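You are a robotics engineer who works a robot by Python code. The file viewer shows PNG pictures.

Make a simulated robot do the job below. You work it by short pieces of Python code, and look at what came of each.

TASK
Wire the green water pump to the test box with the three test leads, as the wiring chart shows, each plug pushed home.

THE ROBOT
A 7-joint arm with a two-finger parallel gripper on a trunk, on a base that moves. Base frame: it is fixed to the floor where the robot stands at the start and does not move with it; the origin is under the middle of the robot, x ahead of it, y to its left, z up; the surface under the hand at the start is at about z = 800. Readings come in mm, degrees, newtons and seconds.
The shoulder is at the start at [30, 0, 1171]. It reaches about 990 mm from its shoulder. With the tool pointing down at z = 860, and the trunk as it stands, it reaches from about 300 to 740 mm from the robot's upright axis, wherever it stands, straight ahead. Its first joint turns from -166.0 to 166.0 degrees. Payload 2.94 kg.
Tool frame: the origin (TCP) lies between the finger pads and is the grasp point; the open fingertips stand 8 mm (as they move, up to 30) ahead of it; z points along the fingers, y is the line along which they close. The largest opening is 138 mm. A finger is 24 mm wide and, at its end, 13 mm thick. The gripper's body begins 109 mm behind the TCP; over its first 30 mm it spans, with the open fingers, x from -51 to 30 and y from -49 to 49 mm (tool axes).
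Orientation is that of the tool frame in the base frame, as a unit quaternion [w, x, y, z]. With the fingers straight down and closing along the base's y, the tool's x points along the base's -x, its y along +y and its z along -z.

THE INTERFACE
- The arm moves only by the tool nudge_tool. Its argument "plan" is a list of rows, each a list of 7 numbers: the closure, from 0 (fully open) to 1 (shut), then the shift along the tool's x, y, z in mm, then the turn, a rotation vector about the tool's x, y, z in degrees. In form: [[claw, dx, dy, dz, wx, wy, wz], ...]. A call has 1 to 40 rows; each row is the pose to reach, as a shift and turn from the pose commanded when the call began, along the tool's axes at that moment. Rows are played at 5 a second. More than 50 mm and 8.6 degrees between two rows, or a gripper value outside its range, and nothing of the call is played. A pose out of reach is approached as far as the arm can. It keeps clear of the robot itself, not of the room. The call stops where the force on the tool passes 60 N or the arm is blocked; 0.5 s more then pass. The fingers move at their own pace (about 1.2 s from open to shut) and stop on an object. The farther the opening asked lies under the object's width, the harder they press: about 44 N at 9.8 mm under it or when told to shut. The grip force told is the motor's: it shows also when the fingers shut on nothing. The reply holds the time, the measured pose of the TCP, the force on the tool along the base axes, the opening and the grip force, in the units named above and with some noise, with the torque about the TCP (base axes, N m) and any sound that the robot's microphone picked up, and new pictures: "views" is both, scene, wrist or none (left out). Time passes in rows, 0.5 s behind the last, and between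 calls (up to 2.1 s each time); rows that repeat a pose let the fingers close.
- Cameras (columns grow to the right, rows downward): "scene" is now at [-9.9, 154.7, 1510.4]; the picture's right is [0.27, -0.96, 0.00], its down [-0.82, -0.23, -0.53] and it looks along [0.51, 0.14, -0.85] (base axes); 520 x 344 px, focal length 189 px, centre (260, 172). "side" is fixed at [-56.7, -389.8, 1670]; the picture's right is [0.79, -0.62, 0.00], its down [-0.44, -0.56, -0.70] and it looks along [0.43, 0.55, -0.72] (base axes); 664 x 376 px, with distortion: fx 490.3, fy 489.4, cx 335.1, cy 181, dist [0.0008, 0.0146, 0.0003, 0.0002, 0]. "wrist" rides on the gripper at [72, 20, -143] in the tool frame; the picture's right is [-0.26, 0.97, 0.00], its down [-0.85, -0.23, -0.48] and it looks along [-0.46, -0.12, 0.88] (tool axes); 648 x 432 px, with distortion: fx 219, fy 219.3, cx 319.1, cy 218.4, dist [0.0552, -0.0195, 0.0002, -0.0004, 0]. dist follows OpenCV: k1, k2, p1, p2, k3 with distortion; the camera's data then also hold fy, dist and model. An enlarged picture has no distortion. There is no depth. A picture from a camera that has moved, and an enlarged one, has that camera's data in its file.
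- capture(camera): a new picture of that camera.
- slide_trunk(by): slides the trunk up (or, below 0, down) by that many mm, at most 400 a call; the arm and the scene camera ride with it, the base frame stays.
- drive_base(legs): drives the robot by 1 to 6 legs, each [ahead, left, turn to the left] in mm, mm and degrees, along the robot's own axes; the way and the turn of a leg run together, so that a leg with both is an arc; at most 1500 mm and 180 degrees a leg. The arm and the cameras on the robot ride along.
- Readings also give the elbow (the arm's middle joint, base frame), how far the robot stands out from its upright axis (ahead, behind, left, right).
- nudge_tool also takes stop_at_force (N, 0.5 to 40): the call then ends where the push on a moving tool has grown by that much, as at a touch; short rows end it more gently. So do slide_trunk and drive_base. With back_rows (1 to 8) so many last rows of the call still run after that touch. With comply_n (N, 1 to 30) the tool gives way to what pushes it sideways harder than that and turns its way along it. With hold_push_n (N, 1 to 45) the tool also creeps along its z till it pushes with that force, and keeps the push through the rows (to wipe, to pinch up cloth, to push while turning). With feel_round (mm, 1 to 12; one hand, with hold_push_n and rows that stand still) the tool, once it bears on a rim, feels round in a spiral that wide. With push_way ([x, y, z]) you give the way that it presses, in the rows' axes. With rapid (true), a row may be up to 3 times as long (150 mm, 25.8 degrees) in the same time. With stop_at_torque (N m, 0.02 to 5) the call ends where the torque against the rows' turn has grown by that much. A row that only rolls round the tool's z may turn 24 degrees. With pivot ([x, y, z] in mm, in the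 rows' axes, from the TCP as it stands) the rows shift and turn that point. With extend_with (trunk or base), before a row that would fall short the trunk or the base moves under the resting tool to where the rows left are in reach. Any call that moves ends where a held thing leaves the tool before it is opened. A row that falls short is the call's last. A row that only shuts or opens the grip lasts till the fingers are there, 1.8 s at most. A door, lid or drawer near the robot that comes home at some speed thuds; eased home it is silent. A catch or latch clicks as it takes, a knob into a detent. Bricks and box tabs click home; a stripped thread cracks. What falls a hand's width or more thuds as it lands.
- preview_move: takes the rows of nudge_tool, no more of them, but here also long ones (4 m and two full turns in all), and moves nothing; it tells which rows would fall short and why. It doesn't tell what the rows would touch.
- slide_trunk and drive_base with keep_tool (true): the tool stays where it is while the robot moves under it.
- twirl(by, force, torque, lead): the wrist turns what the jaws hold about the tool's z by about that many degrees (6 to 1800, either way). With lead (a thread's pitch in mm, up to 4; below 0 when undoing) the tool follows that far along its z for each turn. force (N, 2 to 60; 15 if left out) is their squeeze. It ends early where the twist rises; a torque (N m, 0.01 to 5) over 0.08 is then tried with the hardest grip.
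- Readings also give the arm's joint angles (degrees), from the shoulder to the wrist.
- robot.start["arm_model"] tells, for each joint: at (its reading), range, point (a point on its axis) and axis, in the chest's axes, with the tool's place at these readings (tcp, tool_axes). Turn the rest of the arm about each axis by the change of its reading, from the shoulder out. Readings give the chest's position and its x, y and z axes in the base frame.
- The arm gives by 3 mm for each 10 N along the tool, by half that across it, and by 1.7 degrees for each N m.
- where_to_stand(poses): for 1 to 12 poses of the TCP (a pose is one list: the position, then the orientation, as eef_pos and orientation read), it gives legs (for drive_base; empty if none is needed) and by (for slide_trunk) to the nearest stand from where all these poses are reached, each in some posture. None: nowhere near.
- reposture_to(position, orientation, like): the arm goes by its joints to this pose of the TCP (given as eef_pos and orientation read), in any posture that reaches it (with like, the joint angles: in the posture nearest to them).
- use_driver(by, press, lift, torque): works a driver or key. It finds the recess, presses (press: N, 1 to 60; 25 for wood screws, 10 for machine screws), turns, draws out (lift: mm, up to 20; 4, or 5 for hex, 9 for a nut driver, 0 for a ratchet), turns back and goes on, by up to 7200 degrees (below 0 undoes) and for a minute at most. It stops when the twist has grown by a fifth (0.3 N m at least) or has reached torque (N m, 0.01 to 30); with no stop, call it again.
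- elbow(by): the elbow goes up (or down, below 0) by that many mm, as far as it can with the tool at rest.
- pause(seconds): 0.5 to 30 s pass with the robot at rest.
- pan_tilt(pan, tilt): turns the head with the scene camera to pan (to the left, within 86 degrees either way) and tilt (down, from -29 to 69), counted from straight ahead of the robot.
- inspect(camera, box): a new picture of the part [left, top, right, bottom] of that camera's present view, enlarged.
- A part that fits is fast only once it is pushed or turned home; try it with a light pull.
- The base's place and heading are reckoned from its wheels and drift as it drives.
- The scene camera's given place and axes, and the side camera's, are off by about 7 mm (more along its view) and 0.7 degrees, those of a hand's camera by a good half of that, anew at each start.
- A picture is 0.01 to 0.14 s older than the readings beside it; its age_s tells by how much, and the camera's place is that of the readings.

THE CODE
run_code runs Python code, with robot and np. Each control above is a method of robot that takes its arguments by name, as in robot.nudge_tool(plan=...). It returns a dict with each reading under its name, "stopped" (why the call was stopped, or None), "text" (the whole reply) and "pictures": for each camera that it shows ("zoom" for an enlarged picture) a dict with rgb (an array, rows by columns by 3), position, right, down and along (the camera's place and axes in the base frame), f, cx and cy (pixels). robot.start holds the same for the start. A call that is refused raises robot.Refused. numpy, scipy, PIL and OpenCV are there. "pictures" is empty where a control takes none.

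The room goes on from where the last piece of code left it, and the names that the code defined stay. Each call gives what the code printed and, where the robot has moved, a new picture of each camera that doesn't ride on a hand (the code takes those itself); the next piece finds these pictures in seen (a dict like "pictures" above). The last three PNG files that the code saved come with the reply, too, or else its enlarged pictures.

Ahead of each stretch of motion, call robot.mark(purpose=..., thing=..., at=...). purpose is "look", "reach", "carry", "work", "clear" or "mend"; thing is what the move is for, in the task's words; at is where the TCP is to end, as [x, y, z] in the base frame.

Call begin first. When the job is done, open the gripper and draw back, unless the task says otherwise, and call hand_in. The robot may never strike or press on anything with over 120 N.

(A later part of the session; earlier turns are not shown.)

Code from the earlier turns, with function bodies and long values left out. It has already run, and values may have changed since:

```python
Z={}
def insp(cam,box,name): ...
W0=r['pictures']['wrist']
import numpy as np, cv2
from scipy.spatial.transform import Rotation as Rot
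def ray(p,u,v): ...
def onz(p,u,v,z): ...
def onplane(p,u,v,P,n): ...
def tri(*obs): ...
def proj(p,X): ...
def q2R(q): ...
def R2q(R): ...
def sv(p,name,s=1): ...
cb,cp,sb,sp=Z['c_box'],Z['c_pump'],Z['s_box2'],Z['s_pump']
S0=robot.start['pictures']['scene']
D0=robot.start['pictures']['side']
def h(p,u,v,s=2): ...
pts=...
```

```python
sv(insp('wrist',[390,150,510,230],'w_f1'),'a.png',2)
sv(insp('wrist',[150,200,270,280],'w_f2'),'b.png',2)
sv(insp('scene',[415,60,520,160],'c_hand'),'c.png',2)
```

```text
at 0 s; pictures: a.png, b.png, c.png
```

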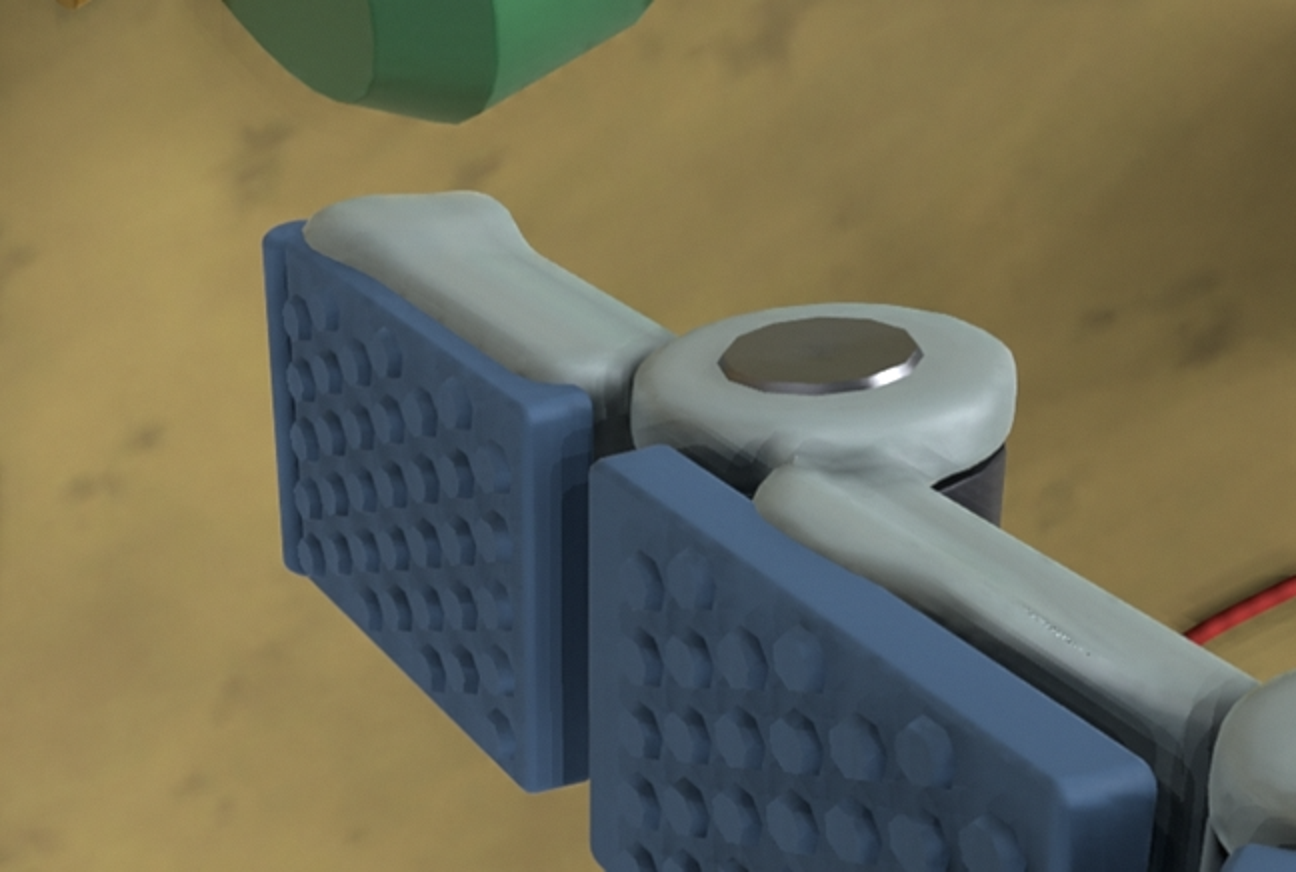

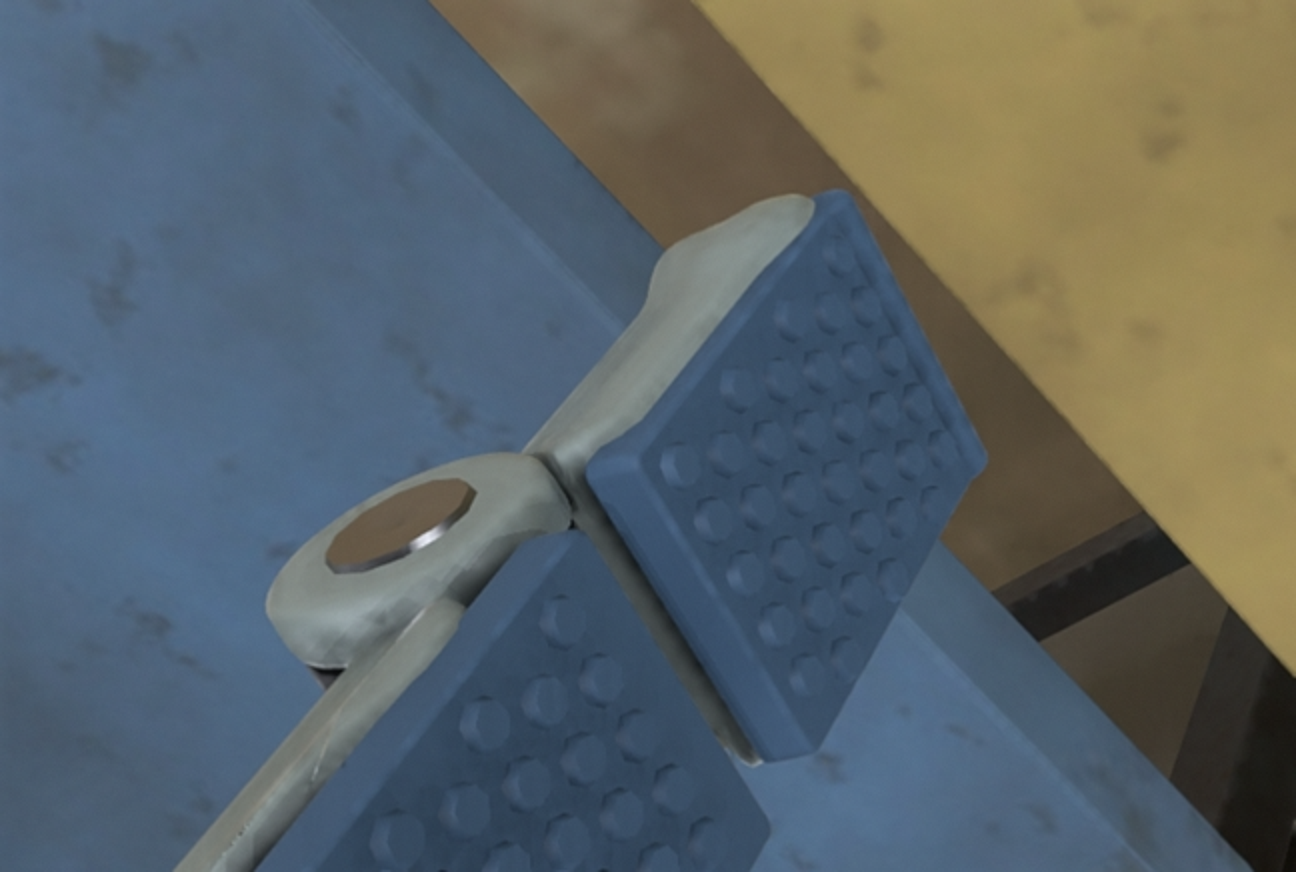

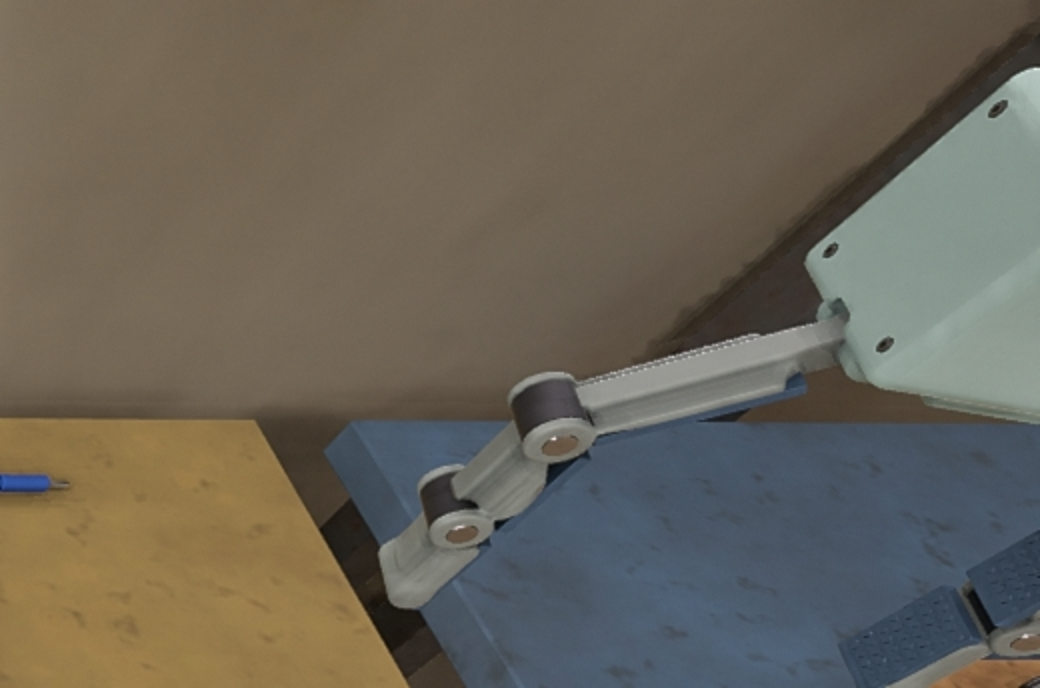

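```python
from scipy.optimize import least_squares
Z['W0']=W0;Z['S0']=S0;Z['D0']=D0
camof=lambda n:{'c':'scene','s':'side','w':'wrist','W':'wrist','S':'scene','D':'side'}[n[0]]
OBS={
'NEU':[('c_box',497.5,578,2),('s_box2',566,409,2),('w_a',1079,511,2)],
'CAP':[('c_box',685,578.5,2),('s_box2',735,492,2),('w_a',732,678,2)],
'boxTR':[('c_box',838,309,2),('s_box2',858,211,2)],
'boxTRb':[('c_box',820,108,2),('s_box2',1023,55,2)],
'boxBR':[('c_box',781,659,2),('s_box2',832,648,2),('w_a',370,742,2)],
'boxTL':[('c_box',152,306,2),('s_box',186,80,1)],
'boxTLb':[('c_box',177,104,2),('s_box',248,31,1)],
'bolt':[('c_box',812,634,2),('s_box2',883,644,2),('w_a',320,804,2)],
'metBR':[('c_box',623,486,2),('s_box2',675,342,2),('w_a',1137,638,2)],
'metTL':[('c_box',363,379,2),('s_box2',454,114,2)],
'START':[('c_pump',304,553,2),('s_pump',223,141,1)],
'RUN':[('c_pump',451,546,2),('s_pump',280,171,1)],
'COM':[('c_pump',598,539,2),('s_pump',338,202,1)],
'pTR':[('c_pump',719,491,2),('s_pump',377,192,1),('w_b',611,313,2)],
'pTL':[('c_pump',235,514,2),('s_pump',191,92,1)],
'pBR':[('c_pump',660,559,2),('s_pump',372,237,1),('w_b',473,377,2)],
'pBL':[('c_pump',213,579,2),('s_pump',193,141,1)],
'port':[('c_pump',897,108,2),('s_pump',516,59,1),('W0',901,256,2)],
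'chTR':[('c_box',406,479,2),('s_box2',366,173,2)],
'chBR':[('c_chart',757,476,2),('s_chart',769,668,2)],
'chBase':[('w_a',1016,299,2),('s_box2',426,521,2)],
'kR':[('w_b',114,249,2),('c_br',766,410,2),('s_pump',380,351,1)],
'rR':[('w_c',629,490,2),('c_rr',467,404,2),('s_hand',1320,801,3)],
'bR':[('w_c',270,733,2),('c_rr',913,319,2)],
'rL':[('s_box2',233,39,2),('c_chart',370,99,2)],
'pin1':[('w_f1',821,351,2),('s_hand',974,608,3),('c_hand',461,533,2)],
'pin2':[('w_f2',400,523,2),('s_hand',1536,1010,3)],
'pin1b':[('W0',1063,434,2),('s_hand',1004,498,3),('c_hand',560,445,2)],
'pin2b':[('W0',277,601,2),('s_hand',1607,908,3)],
'tip1':[('w_f1',264,238,2),('s_hand',987,727,3)],
'tabBR':[('c_hand',256,420,2),('W0',635,629,2)],
}
def corr(p,d):
    B=np.array([p['right'],p['down'],p['along']]).T
    B2=B@Rot.from_rotvec(np.radians(d[3:])).as_matrix()
    q=dict(p);q['position']=p['position']+B@d[:3];q['right'],q['down'],q['along']=B2.T
    return q
names=list(OBS)
X0=np.array([tri(*[(Z[n],u/s,v/s) for n,u,v,s in OBS[k]])[0] for k in names])
T0=np.array(robot.start['eef_pos']);R0=q2R(robot.start['orientation'])
def res(x,vb=False):
    D={'scene':x[:6],'side':x[6:12],'wrist':x[12:18]};zt=x[18];P=dict(zip(names,x[19:].reshape(-1,3)))
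    r=[]
    for k in names:
        for n,u,v,s in OBS[k]:
            p=corr(Z[n],D[camof(n)]);e=(proj(p,P[k])-[u/s,v/s])/p['f']*np.linalg.norm(P[k]-p['position'])
            r+=list(e/0.7)
            if vb and np.linalg.norm(e)>1: print(k,n,e)
    for c,sp_,sr in (('scene',5,.5),('side',5,.5),('wrist',3,.3)):
        r+=list(D[c][:3]/[sp_,sp_,sp_*1.5])+list(D[c][3:]/sr)
    r.append((zt-800)/8)
    for k in('kR','rR','bR','rL'): r.append((P[k][2]-zt-6.5)/.7)
    r.append((P['tabBR'][2]-zt)/1)
    for a,b in(('NEU','CAP'),('boxTR','boxTL'),('boxTRb','boxTR'),('boxTLb','boxTL'),('START','COM'),('RUN','COM'),('pTR','pTL')): r.append((P[a][2]-P[b][2])/.7)
    r+=list((P['boxTR']-P['boxBR'])[:2]/1)
    t={k:R0.T@(P[k]-T0) for k in('pin1','pin2','pin1b','pin2b','tip1')}
    for a,b in(('pin1','pin2'),('pin1b','pin2b')): r+=[(t[a][0]-t[b][0])/.5,(t[a][1]+t[b][1])/1,(t[a][2]-t[b][2])/.7]
    r+=list((t['tip1']-[11,69,8])/1.5)
    if vb: print(t)
    return np.array(r)
s=least_squares(res,np.r_[np.zeros(18),800,X0.ravel()],loss='soft_l1');x=s.x;res(x,True)
DC={'scene':x[:6],'side':x[6:12],'wrist':x[12:18]};zt=x[18];P=dict(zip(names,x[19:].reshape(-1,3)))
np.set_printoptions(precision=2,suppress=True)
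print(DC,zt,s.cost)
for k in names: print(k,P[k])
```

```text
pTR s_pump [-0.9 -0.8]
{'pin1': array([ 13.8,  82.5, -29. ]), 'pin2': array([ 13.8, -82.4, -28.9]), 'pin1b': array([ 14.1,  83.3, -68.6]), 'pin2b': array([ 14.1, -83.3, -68.7]), 'tip1': array([11.6, 69.3,  8.3])}
{'scene': array([-1.46, -5.58, -0.85,  0.5 , -0.13, -0.22]), 'side': array([ 3.92,  1.21,  0.77, -0.17,  0.01,  0.43]), 'wrist': array([-3.67,  1.48,  0.35, -0.19,  0.06, -0.12])} 802.8397794868988 14.096437255948281
NEU [483.09 305.42 861.99]
CAP [502.29 236.63 862.01]
boxTR [ 513.67  197.3  1003.75]
boxTRb [ 607.09  222.89 1003.82]
boxBR [513.94 196.59 810.16]
boxTL [ 453.55  412.4  1003.76]
boxTLb [ 546.68  439.63 1004.01]
bolt [529.04 186.72 809.63]
metBR [494.98 261.35 916.84]
metTL [470.9  348.27 970.89]
START [266.47  87.36 861.75]
RUN [283.35  38.45 861.69]
COM [299.81 -10.22 861.8 ]
pTR [309.93 -37.82 900.11]
pTL [258.45 115.7  900.08]
pBR [309.56 -38.17 839.25]
pBL [256.57 114.71 840.6 ]
port [414.67 -57.87 986.5 ]
chTR [411.13 312.9  997.85]
chBR [325.26 246.52 808.29]
chBase [443.98 338.7  805.78]
kR [265.6  -99.37 809.44]
rR [ 771.12 -133.13  809.32]
bR [ 830.67 -238.55  809.43]
rL [551.22 618.93 809.34]
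pin1 [ 392.36 -150.92 1188.45]
pin2 [ 392.31 -315.86 1188.11]
pin1b [ 392.18 -150.26 1228.1 ]
pin2b [ 392.09 -316.88 1227.87]
tip1 [ 394.49 -164.06 1151.13]
tabBR [ 949.43 -386.26  802.53]
at 0 s; pictures: none, as the robot has not moved
```

```python
def C(n): return corr(Z[n],DC[camof(n)])
lv=P['boxTL']-P['boxTR'];lv[2]=0;lv/=np.linalg.norm(lv);av=np.array([lv[1],-lv[0],0]);print('box yaw',np.degrees(np.arctan2(av[1],av[0])))
l2=P['START']-P['COM'];print('pump yaw',np.degrees(np.arctan2(-l2[0],l2[1])),np.degrees(np.arctan2(-(P['pTL']-P['pTR'])[0],(P['pTL']-P['pTR'])[1])))
P['LIVE']=onplane(C('s_box2'),405/2,330/2,P['NEU'],av)
P['chTL']=onz(C('c_chart'),62,162.5,P['chTR'][2]);P['chBL']=onz(C('c_chart'),143,324,P['chBR'][2])
P['kL']=onz(C('c_bl'),60.5,231,zt+6.5);P['kLf']=onz(C('c_bl'),104,231.5,zt+6.5);P['kLr']=onz(C('c_bl'),206,232,zt+6.5);P['kLs']=onz(C('c_bl'),232,233,zt+6.5)
P['kRf']=onz(C('c_br'),333,205,zt+6.5);P['kRr']=onz(C('c_br'),236,204,zt+6.5)
P['rRf']=onz(C('w_c'),347,231,zt+6.5);P['rRr']=onz(C('w_c'),408,203,zt+6.5)
P['bRf']=onz(C('w_c'),164,353,zt+6.5);P['bRr']=onz(C('w_c'),220,330,zt+6.5)
P['bL']=onz(C('c_box'),67,157.5,zt+6.5)
for k,(u,v) in {'tFL':(114,246),'tBL':(163,120),'tF':(260,247)}.items(): P[k]=onz(C('S0'),u,v,zt)
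P['tFR']=onz(C('W0'),165,143.5,zt)
O=P['NEU'].copy();O[2]=zt
def TF(X): d=np.array(X)-O; return np.array([d@av,d@lv,d[2]])
def FT(a,l,z): return O+a*av+l*lv+np.array([0,0,z])
for k in P: print(k,P[k].round(1),TF(P[k]).round(1))
print('robot',TF([0,0,0]))
# plan view
def plan_view(p,z,name):
    A,L=np.meshgrid(np.linspace(350,-450,800),np.linspace(550,-900,1450),indexing='ij')
    X=O+A[...,None]*av+L[...,None]*lv+np.array([0,0,z]);d=X-p['position']
    c=np.stack([d@p['right'],d@p['down'],d@p['along']],-1)
    im=cv2.remap(p['rgb'],(p['cx']+p['f']*c[...,0]/c[...,2]-.5).astype('f4'),(p['cy']+p['f']*c[...,1]/c[...,2]-.5).astype('f4'),cv2.INTER_CUBIC)
    sv(im,name)
insp('scene',[105,100,445,260],'c_all');plan_view(C('c_all'),3,'a.png')
```

```text
box yaw 15.615409632739462
pump yaw 18.86127944344203 18.53906410934329
NEU [483.1 305.4 862. ] [ 0.   0.  59.2]
CAP [502.3 236.6 862. ] [ -0.  -71.4  59.2]
boxTR [ 513.7  197.3 1003.8] [   0.3 -112.4  200.9]
boxTRb [ 607.1  222.9 1003.8] [  97.2 -112.9  201. ]
boxBR [513.9 196.6 810.2] [   0.4 -113.1    7.3]
boxTL [ 453.6  412.4 1003.8] [  0.3 111.  200.9]
boxTLb [ 546.7  439.6 1004. ] [ 97.4 112.1 201.2]
bolt [529.  186.7 809.6] [  12.3 -126.7    6.8]
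metBR [495.  261.3 916.8] [ -0.4 -45.6 114. ]
metTL [470.9 348.3 970.9] [ -0.2  44.6 168.1]
START [266.5  87.4 861.8] [-267.3 -151.7   58.9]
RUN [283.4  38.5 861.7] [-264.2 -203.3   58.9]
COM [299.8 -10.2 861.8] [-261.5 -254.6   59. ]
pTR [309.9 -37.8 900.1] [-259.2 -284.    97.3]
pTL [258.4 115.7 900.1] [-267.4 -122.2   97.2]
pBR [309.6 -38.2 839.2] [-259.6 -284.2   36.4]
pBL [256.6 114.7 840.6] [-269.5 -122.7   37.8]
port [414.7 -57.9 986.5] [-163.7 -331.5  183.7]
chTR [411.1 312.9 997.8] [-67.3  26.6 195. ]
chBR [325.3 246.5 808.3] [-167.9  -14.2    5.4]
chBase [444.  338.7 805.8] [-28.7  42.6   2.9]
kR [265.6 -99.4 809.4] [-318.4 -331.3    6.6]
rR [ 771.1 -133.1  809.3] [ 159.3 -499.9    6.5]
bR [ 830.7 -238.5  809.4] [ 188.3 -617.4    6.6]
rL [551.2 618.9 809.3] [150.  283.6   6.5]
pin1 [ 392.4 -150.9 1188.4] [-210.2 -415.1  385.6]
pin2 [ 392.3 -315.9 1188.1] [-254.7 -573.9  385.3]
pin1b [ 392.2 -150.3 1228.1] [-210.2 -414.4  425.3]
pin2b [ 392.1 -316.9 1227.9] [-255.2 -574.8  425. ]
tip1 [ 394.5 -164.1 1151.1] [-211.7 -428.3  348.3]
tabBR [ 949.4 -386.3  802.5] [ 262.9 -791.7   -0.3]
LIVE [463.8 374.4 862.3] [-0.  71.6 59.5]
chTL [229.9 547.9 997.8] [-178.6  301.7  195. ]
chBL [143.1 480.8 808.3] [-280.2  260.4    5.4]
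kL [ 59.7 657.3 809.3] [-313.1  452.9    6.5]
kLf [ 63.8 642.2 809.3] [-313.2  437.2    6.5]
kLr [ 73.6 606.9 809.3] [-313.2  400.6    6.5]
kLs [ 75.9 597.8 809.3] [-313.5  391.2    6.5]
kRf [260.8 -82.6 809.3] [-318.6 -313.9    6.5]
kRr [251.7 -49.4 809.3] [-318.4 -279.4    6.5]
rRf [ 767.1 -115.2  809.3] [ 160.3 -481.6    6.5]
rRr [757.2 -83.4 809.3] [ 159.3 -448.3    6.5]
bRf [ 825.7 -221.1  809.3] [ 188.3 -599.3    6.5]
bRr [ 817.2 -188.8  809.3] [ 188.7 -565.9    6.5]
bL [621.3 515.8 809.3] [189.8 165.4   6.5]
tFL [-19.2 695.8 802.8] [-378.6  511.2   -0. ]
tBL [599.4 873.1 802.8] [264.8 515.4   0. ]
tF [120.5 193.2 802.8] [-379.5  -10.5    0. ]
tFR [ 333.9 -555.9  802.8] [-375.5 -789.4    0. ]
robot [-547.48 -164.1  -802.84]
at 0 s; pictures: a.png
```

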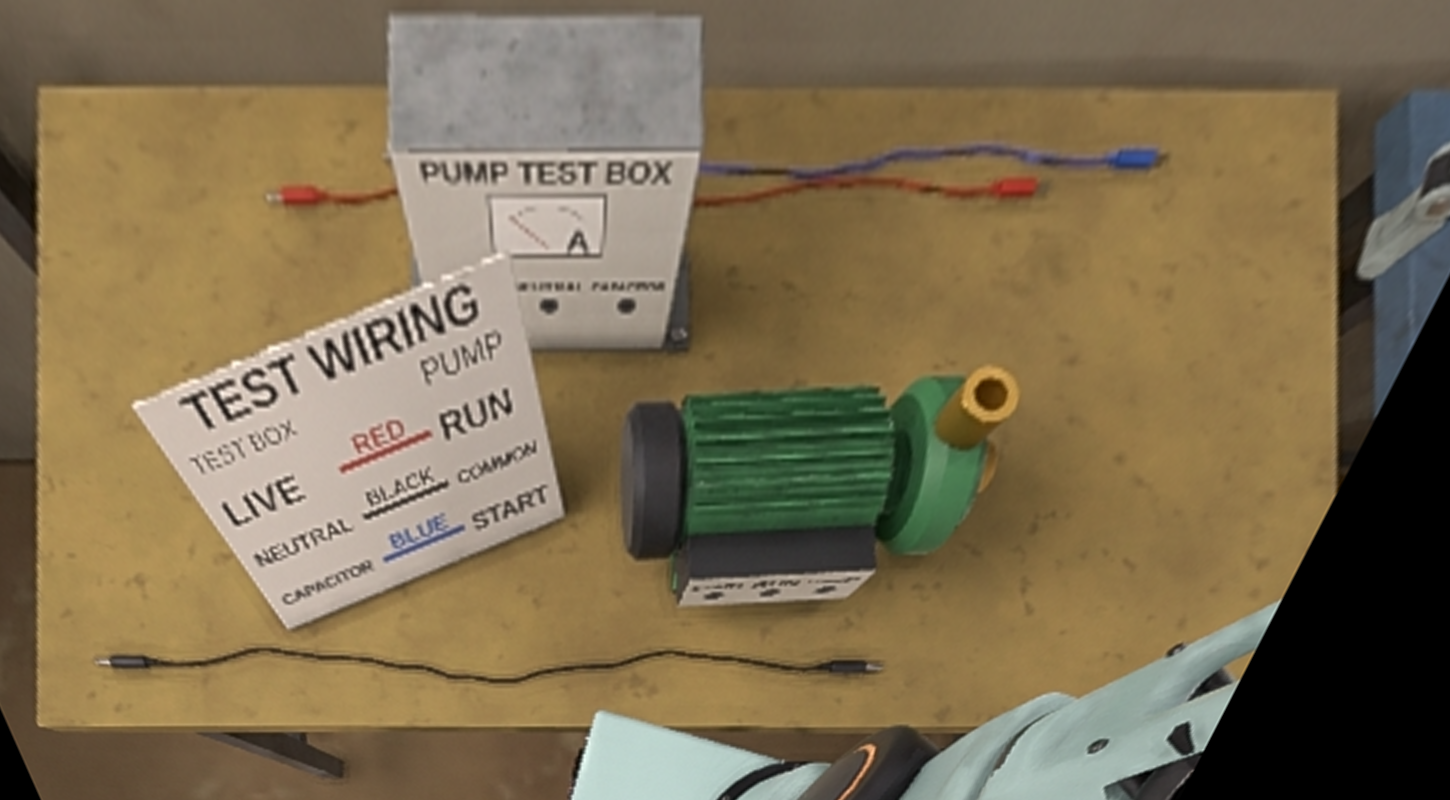

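```python
sv(insp('scene',[80,150,300,344],'c_leg'),'a.png',2)
sv(insp('side',[60,220,340,376],'s_trunk'),'b.png',2)
sv(insp('wrist',[130,0,400,330],'w_leg'),'c.png',2)
```

```text
at 0 s; pictures: a.png, b.png, c.png
```

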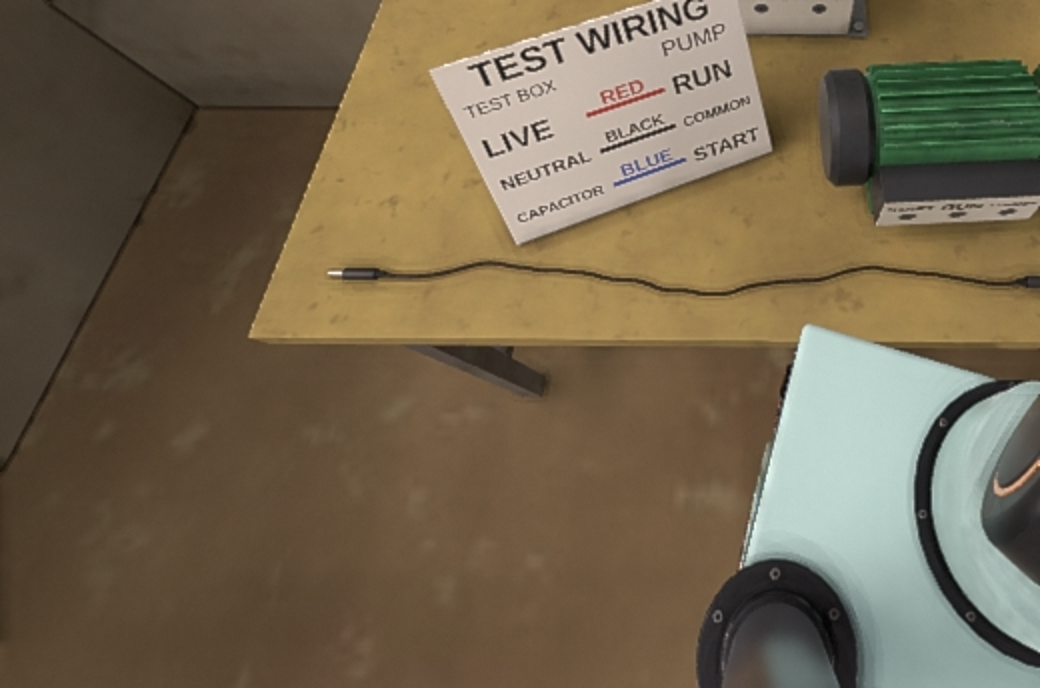

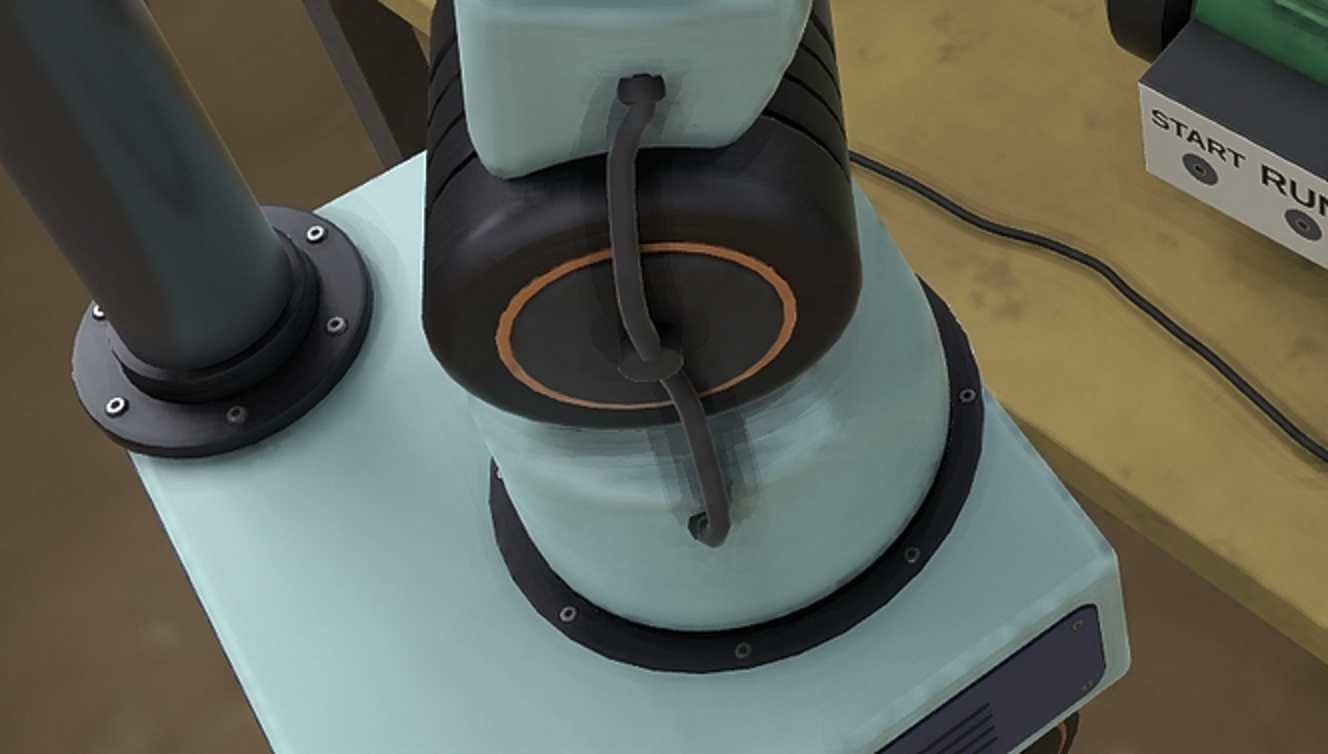

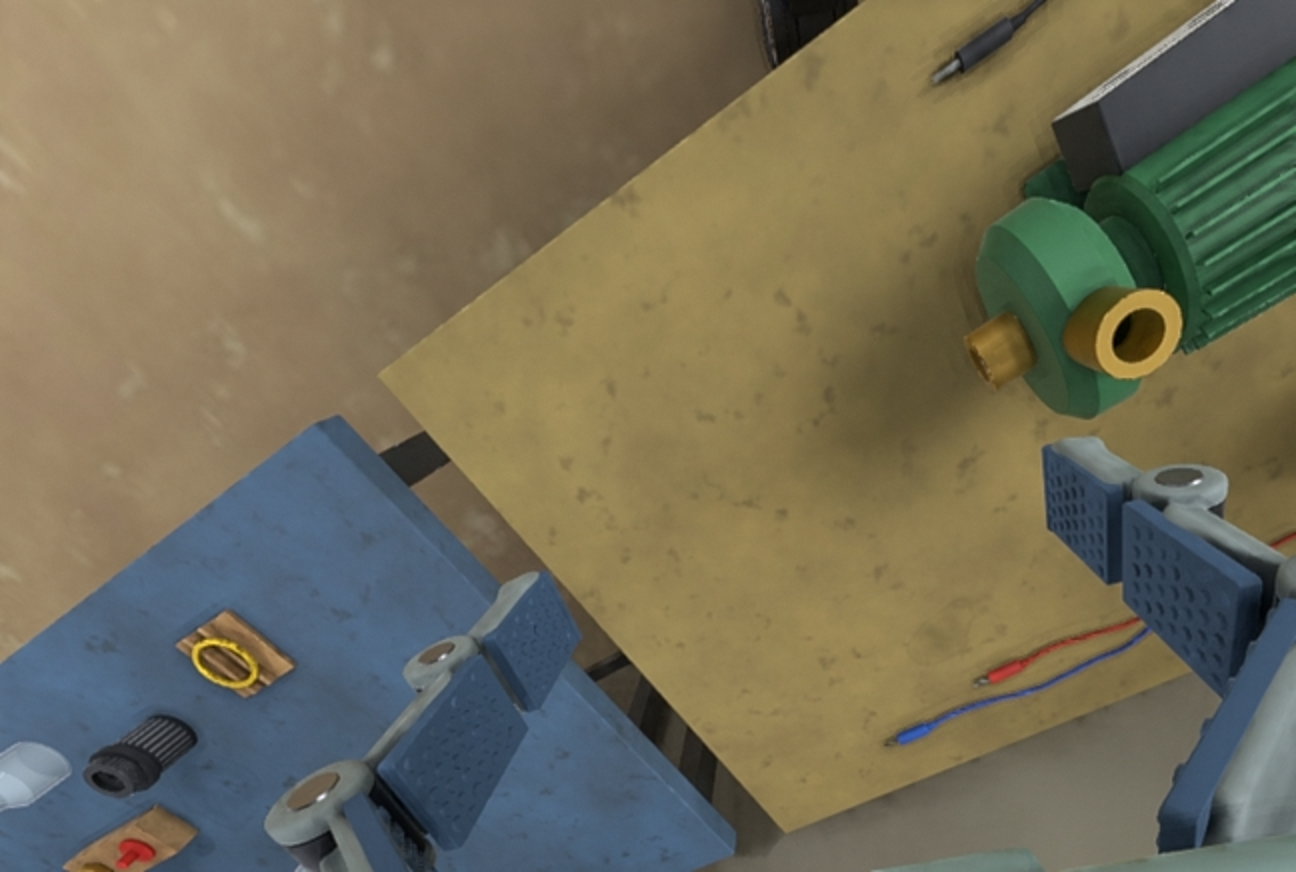

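```python
print('wall',TF(onz(C('c_leg'),99,53,0)),TF(onz(C('c_leg'),165,53.5,0)))
print('leg',TF(onz(C('c_leg'),272,197,0)),TF(onz(C('c_leg'),273,187,0)))
for z in (1031,1000,980,950):
    print(z,onz(C('c_leg'),403,162,z),onz(C('s_trunk'),558,277,z),onz(C('s_trunk'),64,227,z))
print(onz(C('w_leg'),385,34,150),onz(C('w_leg'),378,5,150))
AM=robot.start['arm_model']
print(robot.start['text'])
def Rtool(pin,tilt=0,roll=0):
    # pin: horizontal way the pin points; tool -x along pin; tilt leans the hand back; roll>0 leans the hand to the right of the pin
    p=np.array(pin,float);p/=np.linalg.norm(p);z=np.array([0,0,-1.]);x=-p;y=np.cross(z,x)
    R=np.array([x,y,z]).T
    return Rot.from_rotvec(p*np.radians(roll)).as_matrix()@R@Rot.from_rotvec([0,-np.radians(tilt),0]).as_matrix()
print(Rtool(av,17,50).T@np.array([av,lv,[0,0,1]]).T)
def pose(a,l,z,R): return list(FT(a,l,z)-R[:,2]*24)+R2q(R)
L=[pose(150,246,6.5,Rtool(lv,17)),pose(190,127,6.5,Rtool(lv,17)),pose(-313,416,6.5,Rtool(lv,17)),pose(-20,72,59,Rtool(av,17,50)),pose(-20,0,59,Rtool(av,17,22)),pose(-20,-72,59,Rtool(av,17,0))]
print(robot.where_to_stand(poses=[[float(v) for v in p] for p in L])['text'])
Rr=[pose(160,-465,6.5,Rtool(-lv)),pose(188,-582,6.5,Rtool(-lv)),pose(-318,-296,6.5,Rtool(-lv)),pose(-310,-152,59,Rtool(av)),pose(-305,-255,59,Rtool(av))]
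print(robot.where_to_stand(poses=[[float(v) for v in p] for p in Rr])['text'])
```

```text
wall [ 347.78 1478.62 -802.84] [ 346.48 1133.66 -802.84]
leg [-330.62  451.9  -802.84] [-292.53  454.7  -802.84]
1031 [  99.59  160.06 1031.  ] [  98.46 -107.4  1031.  ] [-116.28  105.47 1031.  ]
1000 [ 106.37  160.24 1000.  ] [ 105.87  -93.54 1000.  ] [-119.31  129.68 1000.  ]
980 [110.75 160.35 980.  ] [110.65 -84.6  980.  ] [-121.27  145.3   980.  ]
950 [117.32 160.53 950.  ] [117.81 -71.19 950.  ] [-124.21  168.73  950.  ]
[  95.75 -178.66  150.  ] [  27.39 -180.21  150.  ]
t: 0.0
eef_pos: [406.1, -233.4, 1159.3]
orientation: [-0.001, 0.0, 1.0, 0.001]
wrist_force: [0.2, -0.3, -0.5]
ft_torque: [0.02, 0.0, 0.0]
gripper_width: 138.0
gripper_force: 0.2
joint angles: [25.0, 10.9, -7.7, 99.0, 1.5, 70.2, -33.1]
elbow: [119.0, -47.3, 1519.0]
trunk travel left (down, up): [-391.0, 63.0]
robot x, y, heading: [2.2, 3.0, 0.3]
stands out: [457.0, 283.0, 283.0, 325.0]
chest position: [0.7, 0.4, 1170.6]
chest axes: [[1.0, 0.0, 0.0], [0.0, 1.0, 0.0], [0.0, 0.0, 1.0]]
head pan, tilt: [15.6, 58.3]
[[-0.96  0.22 -0.19]
 [-0.    0.64  0.77]
 [ 0.29  0.73 -0.61]]
legs: [[150.0, 150.0, 0.0], [0.0, 0.0, 15.0]]
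by: -300.0
legs: None
by: None
at 0 s; pictures: scene, side
```

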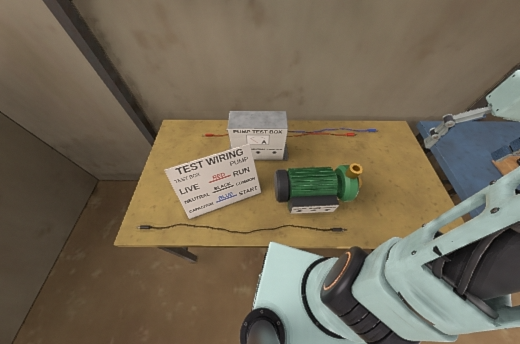

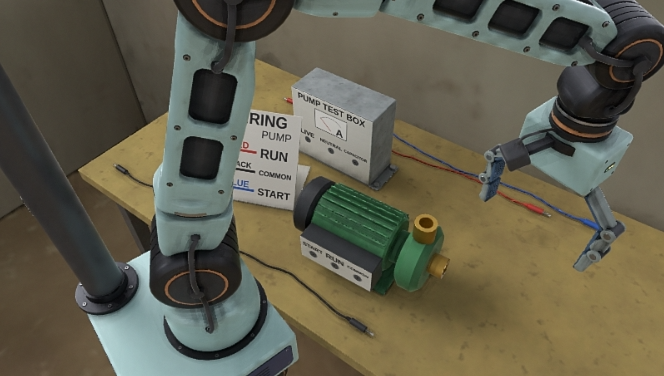

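```python
open('lib2.py','w').write('''
def boxpts(lo,hi,st=8):
    g=[np.linspace(a,b,max(2,int(np.ceil((b-a)/st))+1)) for a,b in zip(lo,hi)]
    G=np.stack(np.meshgrid(*g,indexing='ij'),-1).reshape(-1,3)
    m=((G==np.array(lo))|(G==np.array(hi))).any(1); return G[m]
def tipz(w):
    return -121.4+np.sqrt(74.8**2-(w/2+14.3-30)**2)+76.6
def handpts(w):
    tz=tipz(w);H={}
    H['body']=boxpts([-51,-49,-175],[30,49,-109])
    cb_=np.array([[-0.26,0.97,0],[-0.85,-0.23,-0.48],[-0.46,-0.12,0.88]]).T
    H['cam']=np.vstack([boxpts([-20,-20,-36],[20,20,4])@cb_.T+[72,20,-143],boxpts([30,0,-178],[75,25,-158])])
    F=[]
    for s in(1,-1):
        F.append(boxpts([-12,w/2,tz-30],[12,w/2+13,tz],4)*[1,s,1])
        F.append(boxpts([-14,w/2,tz-88],[14,w/2+25,tz-27],5)*[1,s,1])
        F.append(boxpts([-13,min(w/2,16),-109],[13,max(w/2+22,40),tz-88],6)*[1,s,1])
    H['fing']=np.vstack(F)
    th=np.linspace(0,2*np.pi,24,endpoint=False)
    H['wrist']=np.vstack([np.c_[r*np.cos(th),r*np.sin(th),np.full(24,z)] for z,r in((-180,45),(-205,50),(-230,60),(-250,80),(-272,85),(-300,80),(-330,50))])
    return H
def sdbox(X,c,Rb,h):
    q=np.abs((X-c)@Rb)-h; return np.linalg.norm(np.maximum(q,0),axis=1)+np.minimum(q.max(1),0)
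def sdcyl(X,A,B,r):
    A=np.array(A,float);B=np.array(B,float);L=np.linalg.norm(B-A);u=(B-A)/L;t=(X-A)@u
    d=np.c_[np.linalg.norm(X-A-np.outer(t,u),axis=1)-r,np.abs(t-L/2)-L/2]
    return np.linalg.norm(np.maximum(d,0),axis=1)+np.minimum(d.max(1),0)
cTR,cTL,cBR=np.array([-67.3,26.6,195]),np.array([-178.6,301.7,195]),np.array([-167.9,-14.2,5.4])
e1=(cTL-cTR)/np.linalg.norm(cTL-cTR);e2=cTR-cBR;e2=e2-e1*(e2@e1);hh=np.linalg.norm(e2);e2/=hh
Rch=np.array([e1,e2,np.cross(e1,e2)]).T
Rp=Rot.from_rotvec([0,0,np.radians(3.1)]).as_matrix()
PLUGS=[]
def obst(X):
    d={'table':X[:,2],'wall':345-X[:,0],
     'box':sdbox(X,[48.7,0,100.5],np.eye(3),np.array([48.7,112.5,100.5])),
     'chart':sdbox(X,(cTL+cBR)/2,Rch,np.array([149,hh/2,3])),
     'pump':np.minimum.reduce([sdcyl(X,[-175,-72,72],[-160,-360,72],68),sdbox(X,[-240,-202,67],Rp,np.array([24,82,31])),sdcyl(X,[-164,-331,100],[-164,-331,185],19)])}
    if PLUGS: d['plugs']=np.minimum.reduce([sdcyl(X,A,B,r) for A,B,r in PLUGS])
    return d
def clear(p,R,w,top=3,skip=()):
    # p,R : TCP pose in the table frame
    out=[]
    for n,Hp in handpts(w).items():
        for k,d in obst(Hp@R.T+p).items():
            if k not in skip: out.append((round(float(d.min()),1),n,k))
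    return sorted(out)[:top]
''')
exec(open('lib2.py').read())
print([round(tipz(w),1) for w in(138,60,40,30,13,0)])
A_=np.array([1.,0,0]);L_=np.array([0,1.,0]);U_=np.array([0,0,1.])
def tcp_from_grip(g,R,tilt):
    d=(5.5-12*np.sin(np.radians(tilt)))/np.cos(np.radians(tilt))
    return np.array(g)-R[:,2]*(29.5-d)
for nm,l0,rolls in(('LIVE',71.6,(45,50,55,60)),('NEU',0,(15,20,25,30)),('CAP',-71.5,(0,))):
  for tilt in(14,17,20):
    for roll in rolls:
        R=Rtool(A_,tilt,roll)
        print(nm,tilt,roll,'home',clear(tcp_from_grip([-21,l0,59.3],R,tilt),R,28),'pre',clear(tcp_from_grip([-48,l0,59.3],R,tilt),R,13,1))
```

```text
[np.float64(7.7), np.float64(28.6), np.float64(29.9), np.float64(30.0), np.float64(29.4), np.float64(28.3)]
LIVE 14 45 home [(4.4, 'body', 'box'), (5.2, 'body', 'chart'), (8.6, 'fing', 'box')] pre [(-2.0, 'fing', 'chart')]
LIVE 14 50 home [(4.4, 'body', 'box'), (8.6, 'fing', 'box'), (12.9, 'body', 'chart')] pre [(-1.1, 'fing', 'chart')]
LIVE 14 55 home [(4.4, 'body', 'box'), (8.6, 'fing', 'box'), (21.4, 'body', 'chart')] pre [(-1.1, 'body', 'pump')]
LIVE 14 60 home [(2.7, 'wrist', 'pump'), (4.4, 'body', 'box'), (8.1, 'cam', 'pump')] pre [(-9.2, 'wrist', 'pump')]
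LIVE 17 45 home [(5.1, 'body', 'chart'), (7.9, 'fing', 'chart'), (8.8, 'fing', 'box')] pre [(-2.9, 'fing', 'chart')]
LIVE 17 50 home [(8.8, 'fing', 'box'), (12.1, 'body', 'box'), (12.2, 'body', 'chart')] pre [(-1.5, 'fing', 'chart')]
LIVE 17 55 home [(8.8, 'fing', 'box'), (12.1, 'body', 'box'), (13.4, 'wrist', 'pump')] pre [(-8.6, 'body', 'pump')]
LIVE 17 60 home [(-6.7, 'wrist', 'pump'), (5.4, 'cam', 'pump'), (6.0, 'body', 'pump')] pre [(-16.4, 'body', 'pump')]
LIVE 20 45 home [(2.7, 'fing', 'chart'), (4.8, 'body', 'chart'), (9.1, 'fing', 'box')] pre [(-3.0, 'fing', 'chart')]
LIVE 20 50 home [(9.1, 'fing', 'box'), (9.5, 'fing', 'chart'), (11.5, 'body', 'chart')] pre [(-6.0, 'body', 'pump')]
LIVE 20 55 home [(5.9, 'body', 'pump'), (6.3, 'wrist', 'pump'), (9.1, 'fing', 'box')] pre [(-15.0, 'body', 'pump')]
LIVE 20 60 home [(-14.5, 'wrist', 'pump'), (-3.3, 'body', 'pump'), (2.6, 'cam', 'pump')] pre [(-24.6, 'body', 'pump')]
NEU 14 15 home [(4.4, 'body', 'box'), (8.6, 'fing', 'box'), (10.2, 'body', 'chart')] pre [(3.7, 'fing', 'chart')]
NEU 14 20 home [(4.4, 'body', 'box'), (8.6, 'fing', 'box'), (21.5, 'body', 'chart')] pre [(10.0, 'fing', 'chart')]
NEU 14 25 home [(4.4, 'body', 'box'), (8.6, 'fing', 'box'), (32.5, 'body', 'chart')] pre [(16.4, 'fing', 'chart')]
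NEU 14 30 home [(4.4, 'body', 'box'), (8.6, 'fing', 'box'), (38.8, 'cam', 'pump')] pre [(23.6, 'fing', 'chart')]
NEU 17 15 home [(8.8, 'fing', 'box'), (10.0, 'body', 'chart'), (12.1, 'body', 'box')] pre [(0.8, 'fing', 'chart')]
NEU 17 20 home [(8.8, 'fing', 'box'), (12.1, 'body', 'box'), (21.3, 'body', 'chart')] pre [(7.3, 'fing', 'chart')]
NEU 17 25 home [(8.8, 'fing', 'box'), (12.1, 'body', 'box'), (29.6, 'fing', 'chart')] pre [(14.3, 'fing', 'chart')]
NEU 17 30 home [(8.8, 'fing', 'box'), (12.1, 'body', 'box'), (33.5, 'cam', 'pump')] pre [(20.7, 'body', 'pump')]
NEU 20 15 home [(9.1, 'fing', 'box'), (9.9, 'body', 'chart'), (11.1, 'fing', 'chart')] pre [(-1.3, 'fing', 'chart')]
NEU 20 20 home [(9.1, 'fing', 'box'), (19.1, 'fing', 'chart'), (19.9, 'body', 'box')] pre [(5.1, 'fing', 'chart')]
NEU 20 25 home [(9.1, 'fing', 'box'), (19.9, 'body', 'box'), (26.2, 'fing', 'chart')] pre [(12.1, 'fing', 'chart')]
NEU 20 30 home [(9.1, 'fing', 'box'), (19.9, 'body', 'box'), (29.3, 'cam', 'pump')] pre [(14.5, 'body', 'pump')]
CAP 14 0 home [(5.0, 'body', 'box'), (8.6, 'fing', 'box'), (43.8, 'body', 'chart')] pre [(31.5, 'body', 'box')]
CAP 17 0 home [(8.8, 'fing', 'box'), (12.7, 'body', 'box'), (43.6, 'body', 'chart')] pre [(34.1, 'fing', 'pump')]
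CAP 20 0 home [(9.1, 'fing', 'box'), (20.4, 'body', 'box'), (37.2, 'cam', 'pump')] pre [(31.4, 'fing', 'pump')]
at 0 s; pictures: none, as the robot has not moved
```

```python
open('lib3.py','w').write('''
from scipy.interpolate import CubicSpline, PchipInterpolator
from scipy.spatial.transform import RotationSpline
def path(W,vmax=40,wmax=7,ease=2.0,nmax=40):
    # W: list of (pos,R,closure); first = present pose. returns sampled poses
    Ps=np.array([w[0] for w in W],float);Rs=Rot.from_matrix(np.array([w[1] for w in W]));cs=np.array([w[2] for w in W],float)
    seg=[max(np.linalg.norm(Ps[i+1]-Ps[i])/vmax,np.degrees((Rs[i].inv()*Rs[i+1]).magnitude())/wmax,1e-3) for i in range(len(W)-1)]
    t=np.r_[0,np.cumsum(seg)];u=np.linspace(0,t[-1],600)
    fp=PchipInterpolator(t,Ps)
    rv=(Rs[0].inv()*Rs).as_rotvec();fr_=PchipInterpolator(t,rv);fr=lambda x:Rs[0]*Rot.from_rotvec(fr_(x))
    pp=fp(u);rr=fr(u)
    ds=np.maximum(np.linalg.norm(np.diff(pp,axis=0),axis=1)/vmax,np.degrees((rr[:-1].inv()*rr[1:]).magnitude())/wmax)+1e-9
    s=np.r_[0,np.cumsum(ds)]
    n=max(2,int(np.ceil(s[-1]+ease)));k=np.arange(n)+.5
    v=np.minimum(1,np.minimum(k,n-k)/max(ease,1e-6));si=np.cumsum(v)/v.sum()*s[-1]
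    ui=np.interp(si,s,u)
    return [(fp(x),fr(x).as_matrix(),float(np.interp(x,t,cs))) for x in ui]
def torows(S,p0,R0):
    return [[float(np.clip(c,0,1))]+[float(v) for v in R0.T@(p-p0)]+[float(v) for v in np.degrees(Rot.from_matrix(R0.T@R).as_rotvec())] for p,R,c in S]
def cw(w): return 1-w/138
''')
exec(open('lib3.py').read())
for tilt in(0,4):
  for roll in(-45,-50,-55,-60,-65):
    R=Rtool(A_,tilt,roll)
    print(tilt,roll,'home',clear(tcp_from_grip([-20,71.6,59.3],R,tilt),R,28),'pre',clear(tcp_from_grip([-48,71.6,59.3],R,tilt),R,13,2))
def yawv(d): return np.array([np.cos(np.radians(d)),np.sin(np.radians(d)),0])
def G(a,l,z,yaw,tilt=0,roll=0,c=1,gt=0):
    R=Rtool(yawv(yaw),tilt,roll); return (tcp_from_grip([a,l,z],R,gt),R,c)
Wred=[G(150,246,7,90),G(150,215,70,90),G(152,100,115,90),G(152,-90,120,85),G(90,-185,120,55),G(-20,-175,125,15),G(-50,-70,125,0,-5),G(-48,30,125,0,-6),G(-50,120,115,0,-3,-15),G(-52,125,85,0,0,-42),G(-50,71.6,59.3,0,0,-57)]
S=path(Wred);print(len(S))
for p,R,c in S: print((p+R[:,2]*24).round(0),clear(p,R,13,2))
```

```text
0 -45 home [(6.0, 'fing', 'box'), (10.6, 'cam', 'chart'), (18.5, 'body', 'box')] pre [(-2.4, 'cam', 'chart'), (18.5, 'body', 'box')]
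0 -50 home [(6.0, 'fing', 'box'), (20.4, 'cam', 'chart'), (29.5, 'body', 'box')] pre [(-2.1, 'cam', 'chart'), (29.5, 'body', 'box')]
0 -55 home [(6.0, 'fing', 'box'), (30.2, 'cam', 'chart'), (33.8, 'fing', 'table')] pre [(7.7, 'cam', 'chart'), (34.0, 'fing', 'box')]
0 -60 home [(6.0, 'fing', 'box'), (32.9, 'fing', 'table'), (40.0, 'cam', 'chart')] pre [(17.5, 'cam', 'chart'), (34.0, 'fing', 'box')]
0 -65 home [(6.0, 'fing', 'box'), (32.3, 'fing', 'table'), (49.7, 'cam', 'chart')] pre [(27.2, 'cam', 'chart'), (34.0, 'fing', 'box')]
4 -45 home [(1.1, 'cam', 'chart'), (7.6, 'fing', 'box'), (20.3, 'body', 'box')] pre [(-2.9, 'cam', 'chart'), (18.8, 'body', 'chart')]
4 -50 home [(7.6, 'fing', 'box'), (10.5, 'cam', 'chart'), (31.4, 'body', 'box')] pre [(-2.6, 'cam', 'chart'), (24.5, 'body', 'chart')]
4 -55 home [(7.6, 'fing', 'box'), (19.9, 'cam', 'chart'), (33.8, 'fing', 'table')] pre [(-2.6, 'cam', 'chart'), (30.1, 'wrist', 'chart')]
4 -60 home [(7.6, 'fing', 'box'), (29.3, 'cam', 'chart'), (32.9, 'fing', 'table')] pre [(6.8, 'cam', 'chart'), (27.6, 'wrist', 'chart')]
4 -65 home [(7.6, 'fing', 'box'), (32.3, 'fing', 'table'), (38.6, 'cam', 'chart')] pre [(16.1, 'cam', 'chart'), (31.1, 'wrist', 'chart')]
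37
[150. 243.  16.] [(11.0, 'fing', 'table'), (31.2, 'cam', 'box')]
[150. 233.  44.] [(33.4, 'cam', 'box'), (38.5, 'fing', 'table')]
[150. 209.  75.] [(32.7, 'cam', 'box'), (67.4, 'body', 'box')]
[151. 176.  95.] [(42.9, 'body', 'box'), (48.6, 'cam', 'box')]
[152. 139. 108.] [(19.6, 'fing', 'box'), (40.5, 'body', 'box')]
[152. 101. 115.] [(14.6, 'fing', 'box'), (47.3, 'body', 'box')]
[152.  61. 117.] [(14.5, 'fing', 'box'), (49.1, 'body', 'box')]
[152.  22. 118.] [(14.4, 'fing', 'box'), (50.4, 'body', 'box')]
[152. -17. 119.] [(14.2, 'fing', 'box'), (51.3, 'body', 'box')]
[152. -56. 120.] [(14.0, 'fing', 'box'), (51.9, 'body', 'box')]
[152. -95. 120.] [(13.4, 'fing', 'box'), (52.1, 'body', 'box')]
[ 142. -131.  120.] [(7.6, 'fing', 'box'), (52.0, 'body', 'box')]
[ 128. -156.  120.] [(18.5, 'fing', 'box'), (52.0, 'body', 'box')]
[ 113. -173.  120.] [(32.0, 'fing', 'box'), (52.0, 'body', 'box')]
[  97. -184.  120.] [(38.9, 'fing', 'box'), (52.0, 'body', 'box')]
[  81. -185.  120.] [(37.2, 'fing', 'box'), (52.2, 'body', 'box')]
[  62. -184.  121.] [(34.3, 'fing', 'box'), (52.9, 'body', 'box')]
[  42. -183.  122.] [(31.4, 'fing', 'box'), (54.0, 'body', 'box')]
[  21. -182.  123.] [(28.6, 'fing', 'box'), (55.2, 'body', 'box')]
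[   2. -179.  124.] [(25.8, 'fing', 'box'), (56.3, 'body', 'box')]
[ -16. -176.  125.] [(27.1, 'fing', 'box'), (57.0, 'body', 'box')]
[ -30. -161.  125.] [(25.0, 'fing', 'box'), (56.3, 'body', 'box')]
[ -42. -125.  125.] [(25.0, 'fing', 'box'), (54.3, 'body', 'box')]
[-49. -86. 125.] [(28.6, 'fing', 'box'), (52.5, 'body', 'box')]
[-50. -47. 125.] [(28.6, 'fing', 'box'), (37.1, 'fing', 'chart')]
[-49.  -8. 125.] [(9.6, 'fing', 'chart'), (26.9, 'fing', 'box')]
[-48.  31. 125.] [(10.2, 'fing', 'chart'), (25.9, 'fing', 'box')]
[-49.  69. 123.] [(13.6, 'fing', 'chart'), (26.8, 'fing', 'box')]
[-49. 104. 119.] [(27.3, 'fing', 'chart'), (29.4, 'fing', 'box')]
[-50. 121. 114.] [(32.1, 'fing', 'box'), (34.9, 'fing', 'chart')]
[-51. 124. 108.] [(35.3, 'fing', 'box'), (38.5, 'fing', 'chart')]
[-51. 126. 100.] [(27.9, 'cam', 'chart'), (37.0, 'fing', 'box')]
[-52. 126.  92.] [(13.9, 'cam', 'chart'), (37.8, 'fing', 'box')]
[-52. 124.  83.] [(3.4, 'cam', 'chart'), (38.1, 'fing', 'box')]
[-51. 104.  72.] [(-0.5, 'cam', 'chart'), (37.3, 'fing', 'box')]
[-50.  80.  63.] [(7.3, 'cam', 'chart'), (36.4, 'fing', 'box')]
[-50.  72.  59.] [(10.0, 'cam', 'chart'), (36.0, 'fing', 'box')]
at 0 s; pictures: none, as the robot has not moved
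```

```python
def prev(W,stand):
    off=np.array([-stand[0],-stand[1],zt])
    rows=torows([(p+off,R,c) for p,R,c in W],T0,R0)
    r=robot.preview_move(plan=rows);print(r['text'][:900]);return r
Wred=[G(150,246,7,90),G(153,215,70,90),G(158,100,115,90),G(158,-100,120,85),G(95,-195,120,55),G(-20,-175,125,15),G(-46,-70,130,0,-6),G(-44,30,130,0,-8),G(-44,112,115,0,-5,-20),G(-44,118,85,0,-2,-50),G(-45,71.6,59.3,0,0,-62)]
S=path(Wred)
for p,R,c in S[9:]: print((p+R[:,2]*24).round(0),clear(p,R,13,2))
stand=(-525,50)
r=prev([G(0,50,300,45),G(150,246,100,90)]+Wred+[G(-20,71.6,59.3,0,0,-62)],stand)
print(r.keys())
```

```text
[158. -63. 120.] [(20.0, 'fing', 'box'), (52.7, 'body', 'box')]
[ 158. -103.  120.] [(19.6, 'fing', 'box'), (53.0, 'body', 'box')]
[ 148. -140.  120.] [(15.8, 'fing', 'box'), (52.4, 'body', 'box')]
[ 134. -165.  120.] [(28.2, 'fing', 'box'), (52.1, 'body', 'box')]
[ 118. -183.  120.] [(41.9, 'fing', 'box'), (52.1, 'body', 'box')]
[ 102. -194.  120.] [(48.9, 'fing', 'box'), (53.3, 'body', 'box')]
[  85. -195.  120.] [(47.1, 'fing', 'box'), (53.4, 'body', 'box')]
[  64. -194.  121.] [(43.3, 'fing', 'box'), (53.5, 'body', 'box')]
[  42. -191.  121.] [(39.1, 'fing', 'box'), (54.0, 'body', 'box')]
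[  20. -188.  122.] [(34.3, 'fing', 'box'), (54.8, 'body', 'box')]
[  -1. -183.  123.] [(29.2, 'fing', 'box'), (55.7, 'body', 'box')]
[ -18. -176.  125.] [(28.0, 'fing', 'box'), (56.8, 'body', 'box')]
[ -30. -155.  127.] [(22.2, 'fing', 'box'), (57.6, 'body', 'box')]
[ -40. -117.  129.] [(22.1, 'fing', 'box'), (57.1, 'body', 'box')]
[-46. -78. 130.] [(24.4, 'fing', 'box'), (56.2, 'body', 'box')]
[-46. -38. 130.] [(23.0, 'fing', 'box'), (35.1, 'fing', 'chart')]
[-44.   2. 130.] [(14.5, 'fing', 'chart'), (20.8, 'fing', 'box')]
[-44.  42. 130.] [(15.4, 'fing', 'chart'), (19.6, 'fing', 'box')]
[-44.  77. 125.] [(20.0, 'fing', 'box'), (23.5, 'fing', 'chart')]
[-44. 100. 120.] [(21.4, 'fing', 'box'), (34.2, 'fing', 'chart')]
[-44. 112. 115.] [(22.9, 'fing', 'box'), (41.3, 'fing', 'chart')]
[-44. 116. 109.] [(25.6, 'fing', 'box'), (46.3, 'fing', 'chart')]
[-44. 118. 103.] [(27.6, 'fing', 'box'), (35.3, 'cam', 'chart')]
[-44. 119.  96.] [(24.2, 'cam', 'chart'), (28.5, 'fing', 'box')]
[-44. 118.  87.] [(17.1, 'cam', 'chart'), (29.1, 'fing', 'box')]
[-44. 106.  76.] [(17.2, 'cam', 'chart'), (29.7, 'fing', 'box')]
[-45.  80.  64.] [(22.2, 'cam', 'chart'), (30.5, 'fing', 'box')]
[-45.  72.  59.] [(23.8, 'cam', 'chart'), (31.0, 'fing', 'box')]
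every row is in reach
dict_keys(['stopped', 'text', 'every row is in reach', 'pictures'])
at 0 s; pictures: scene, side
```

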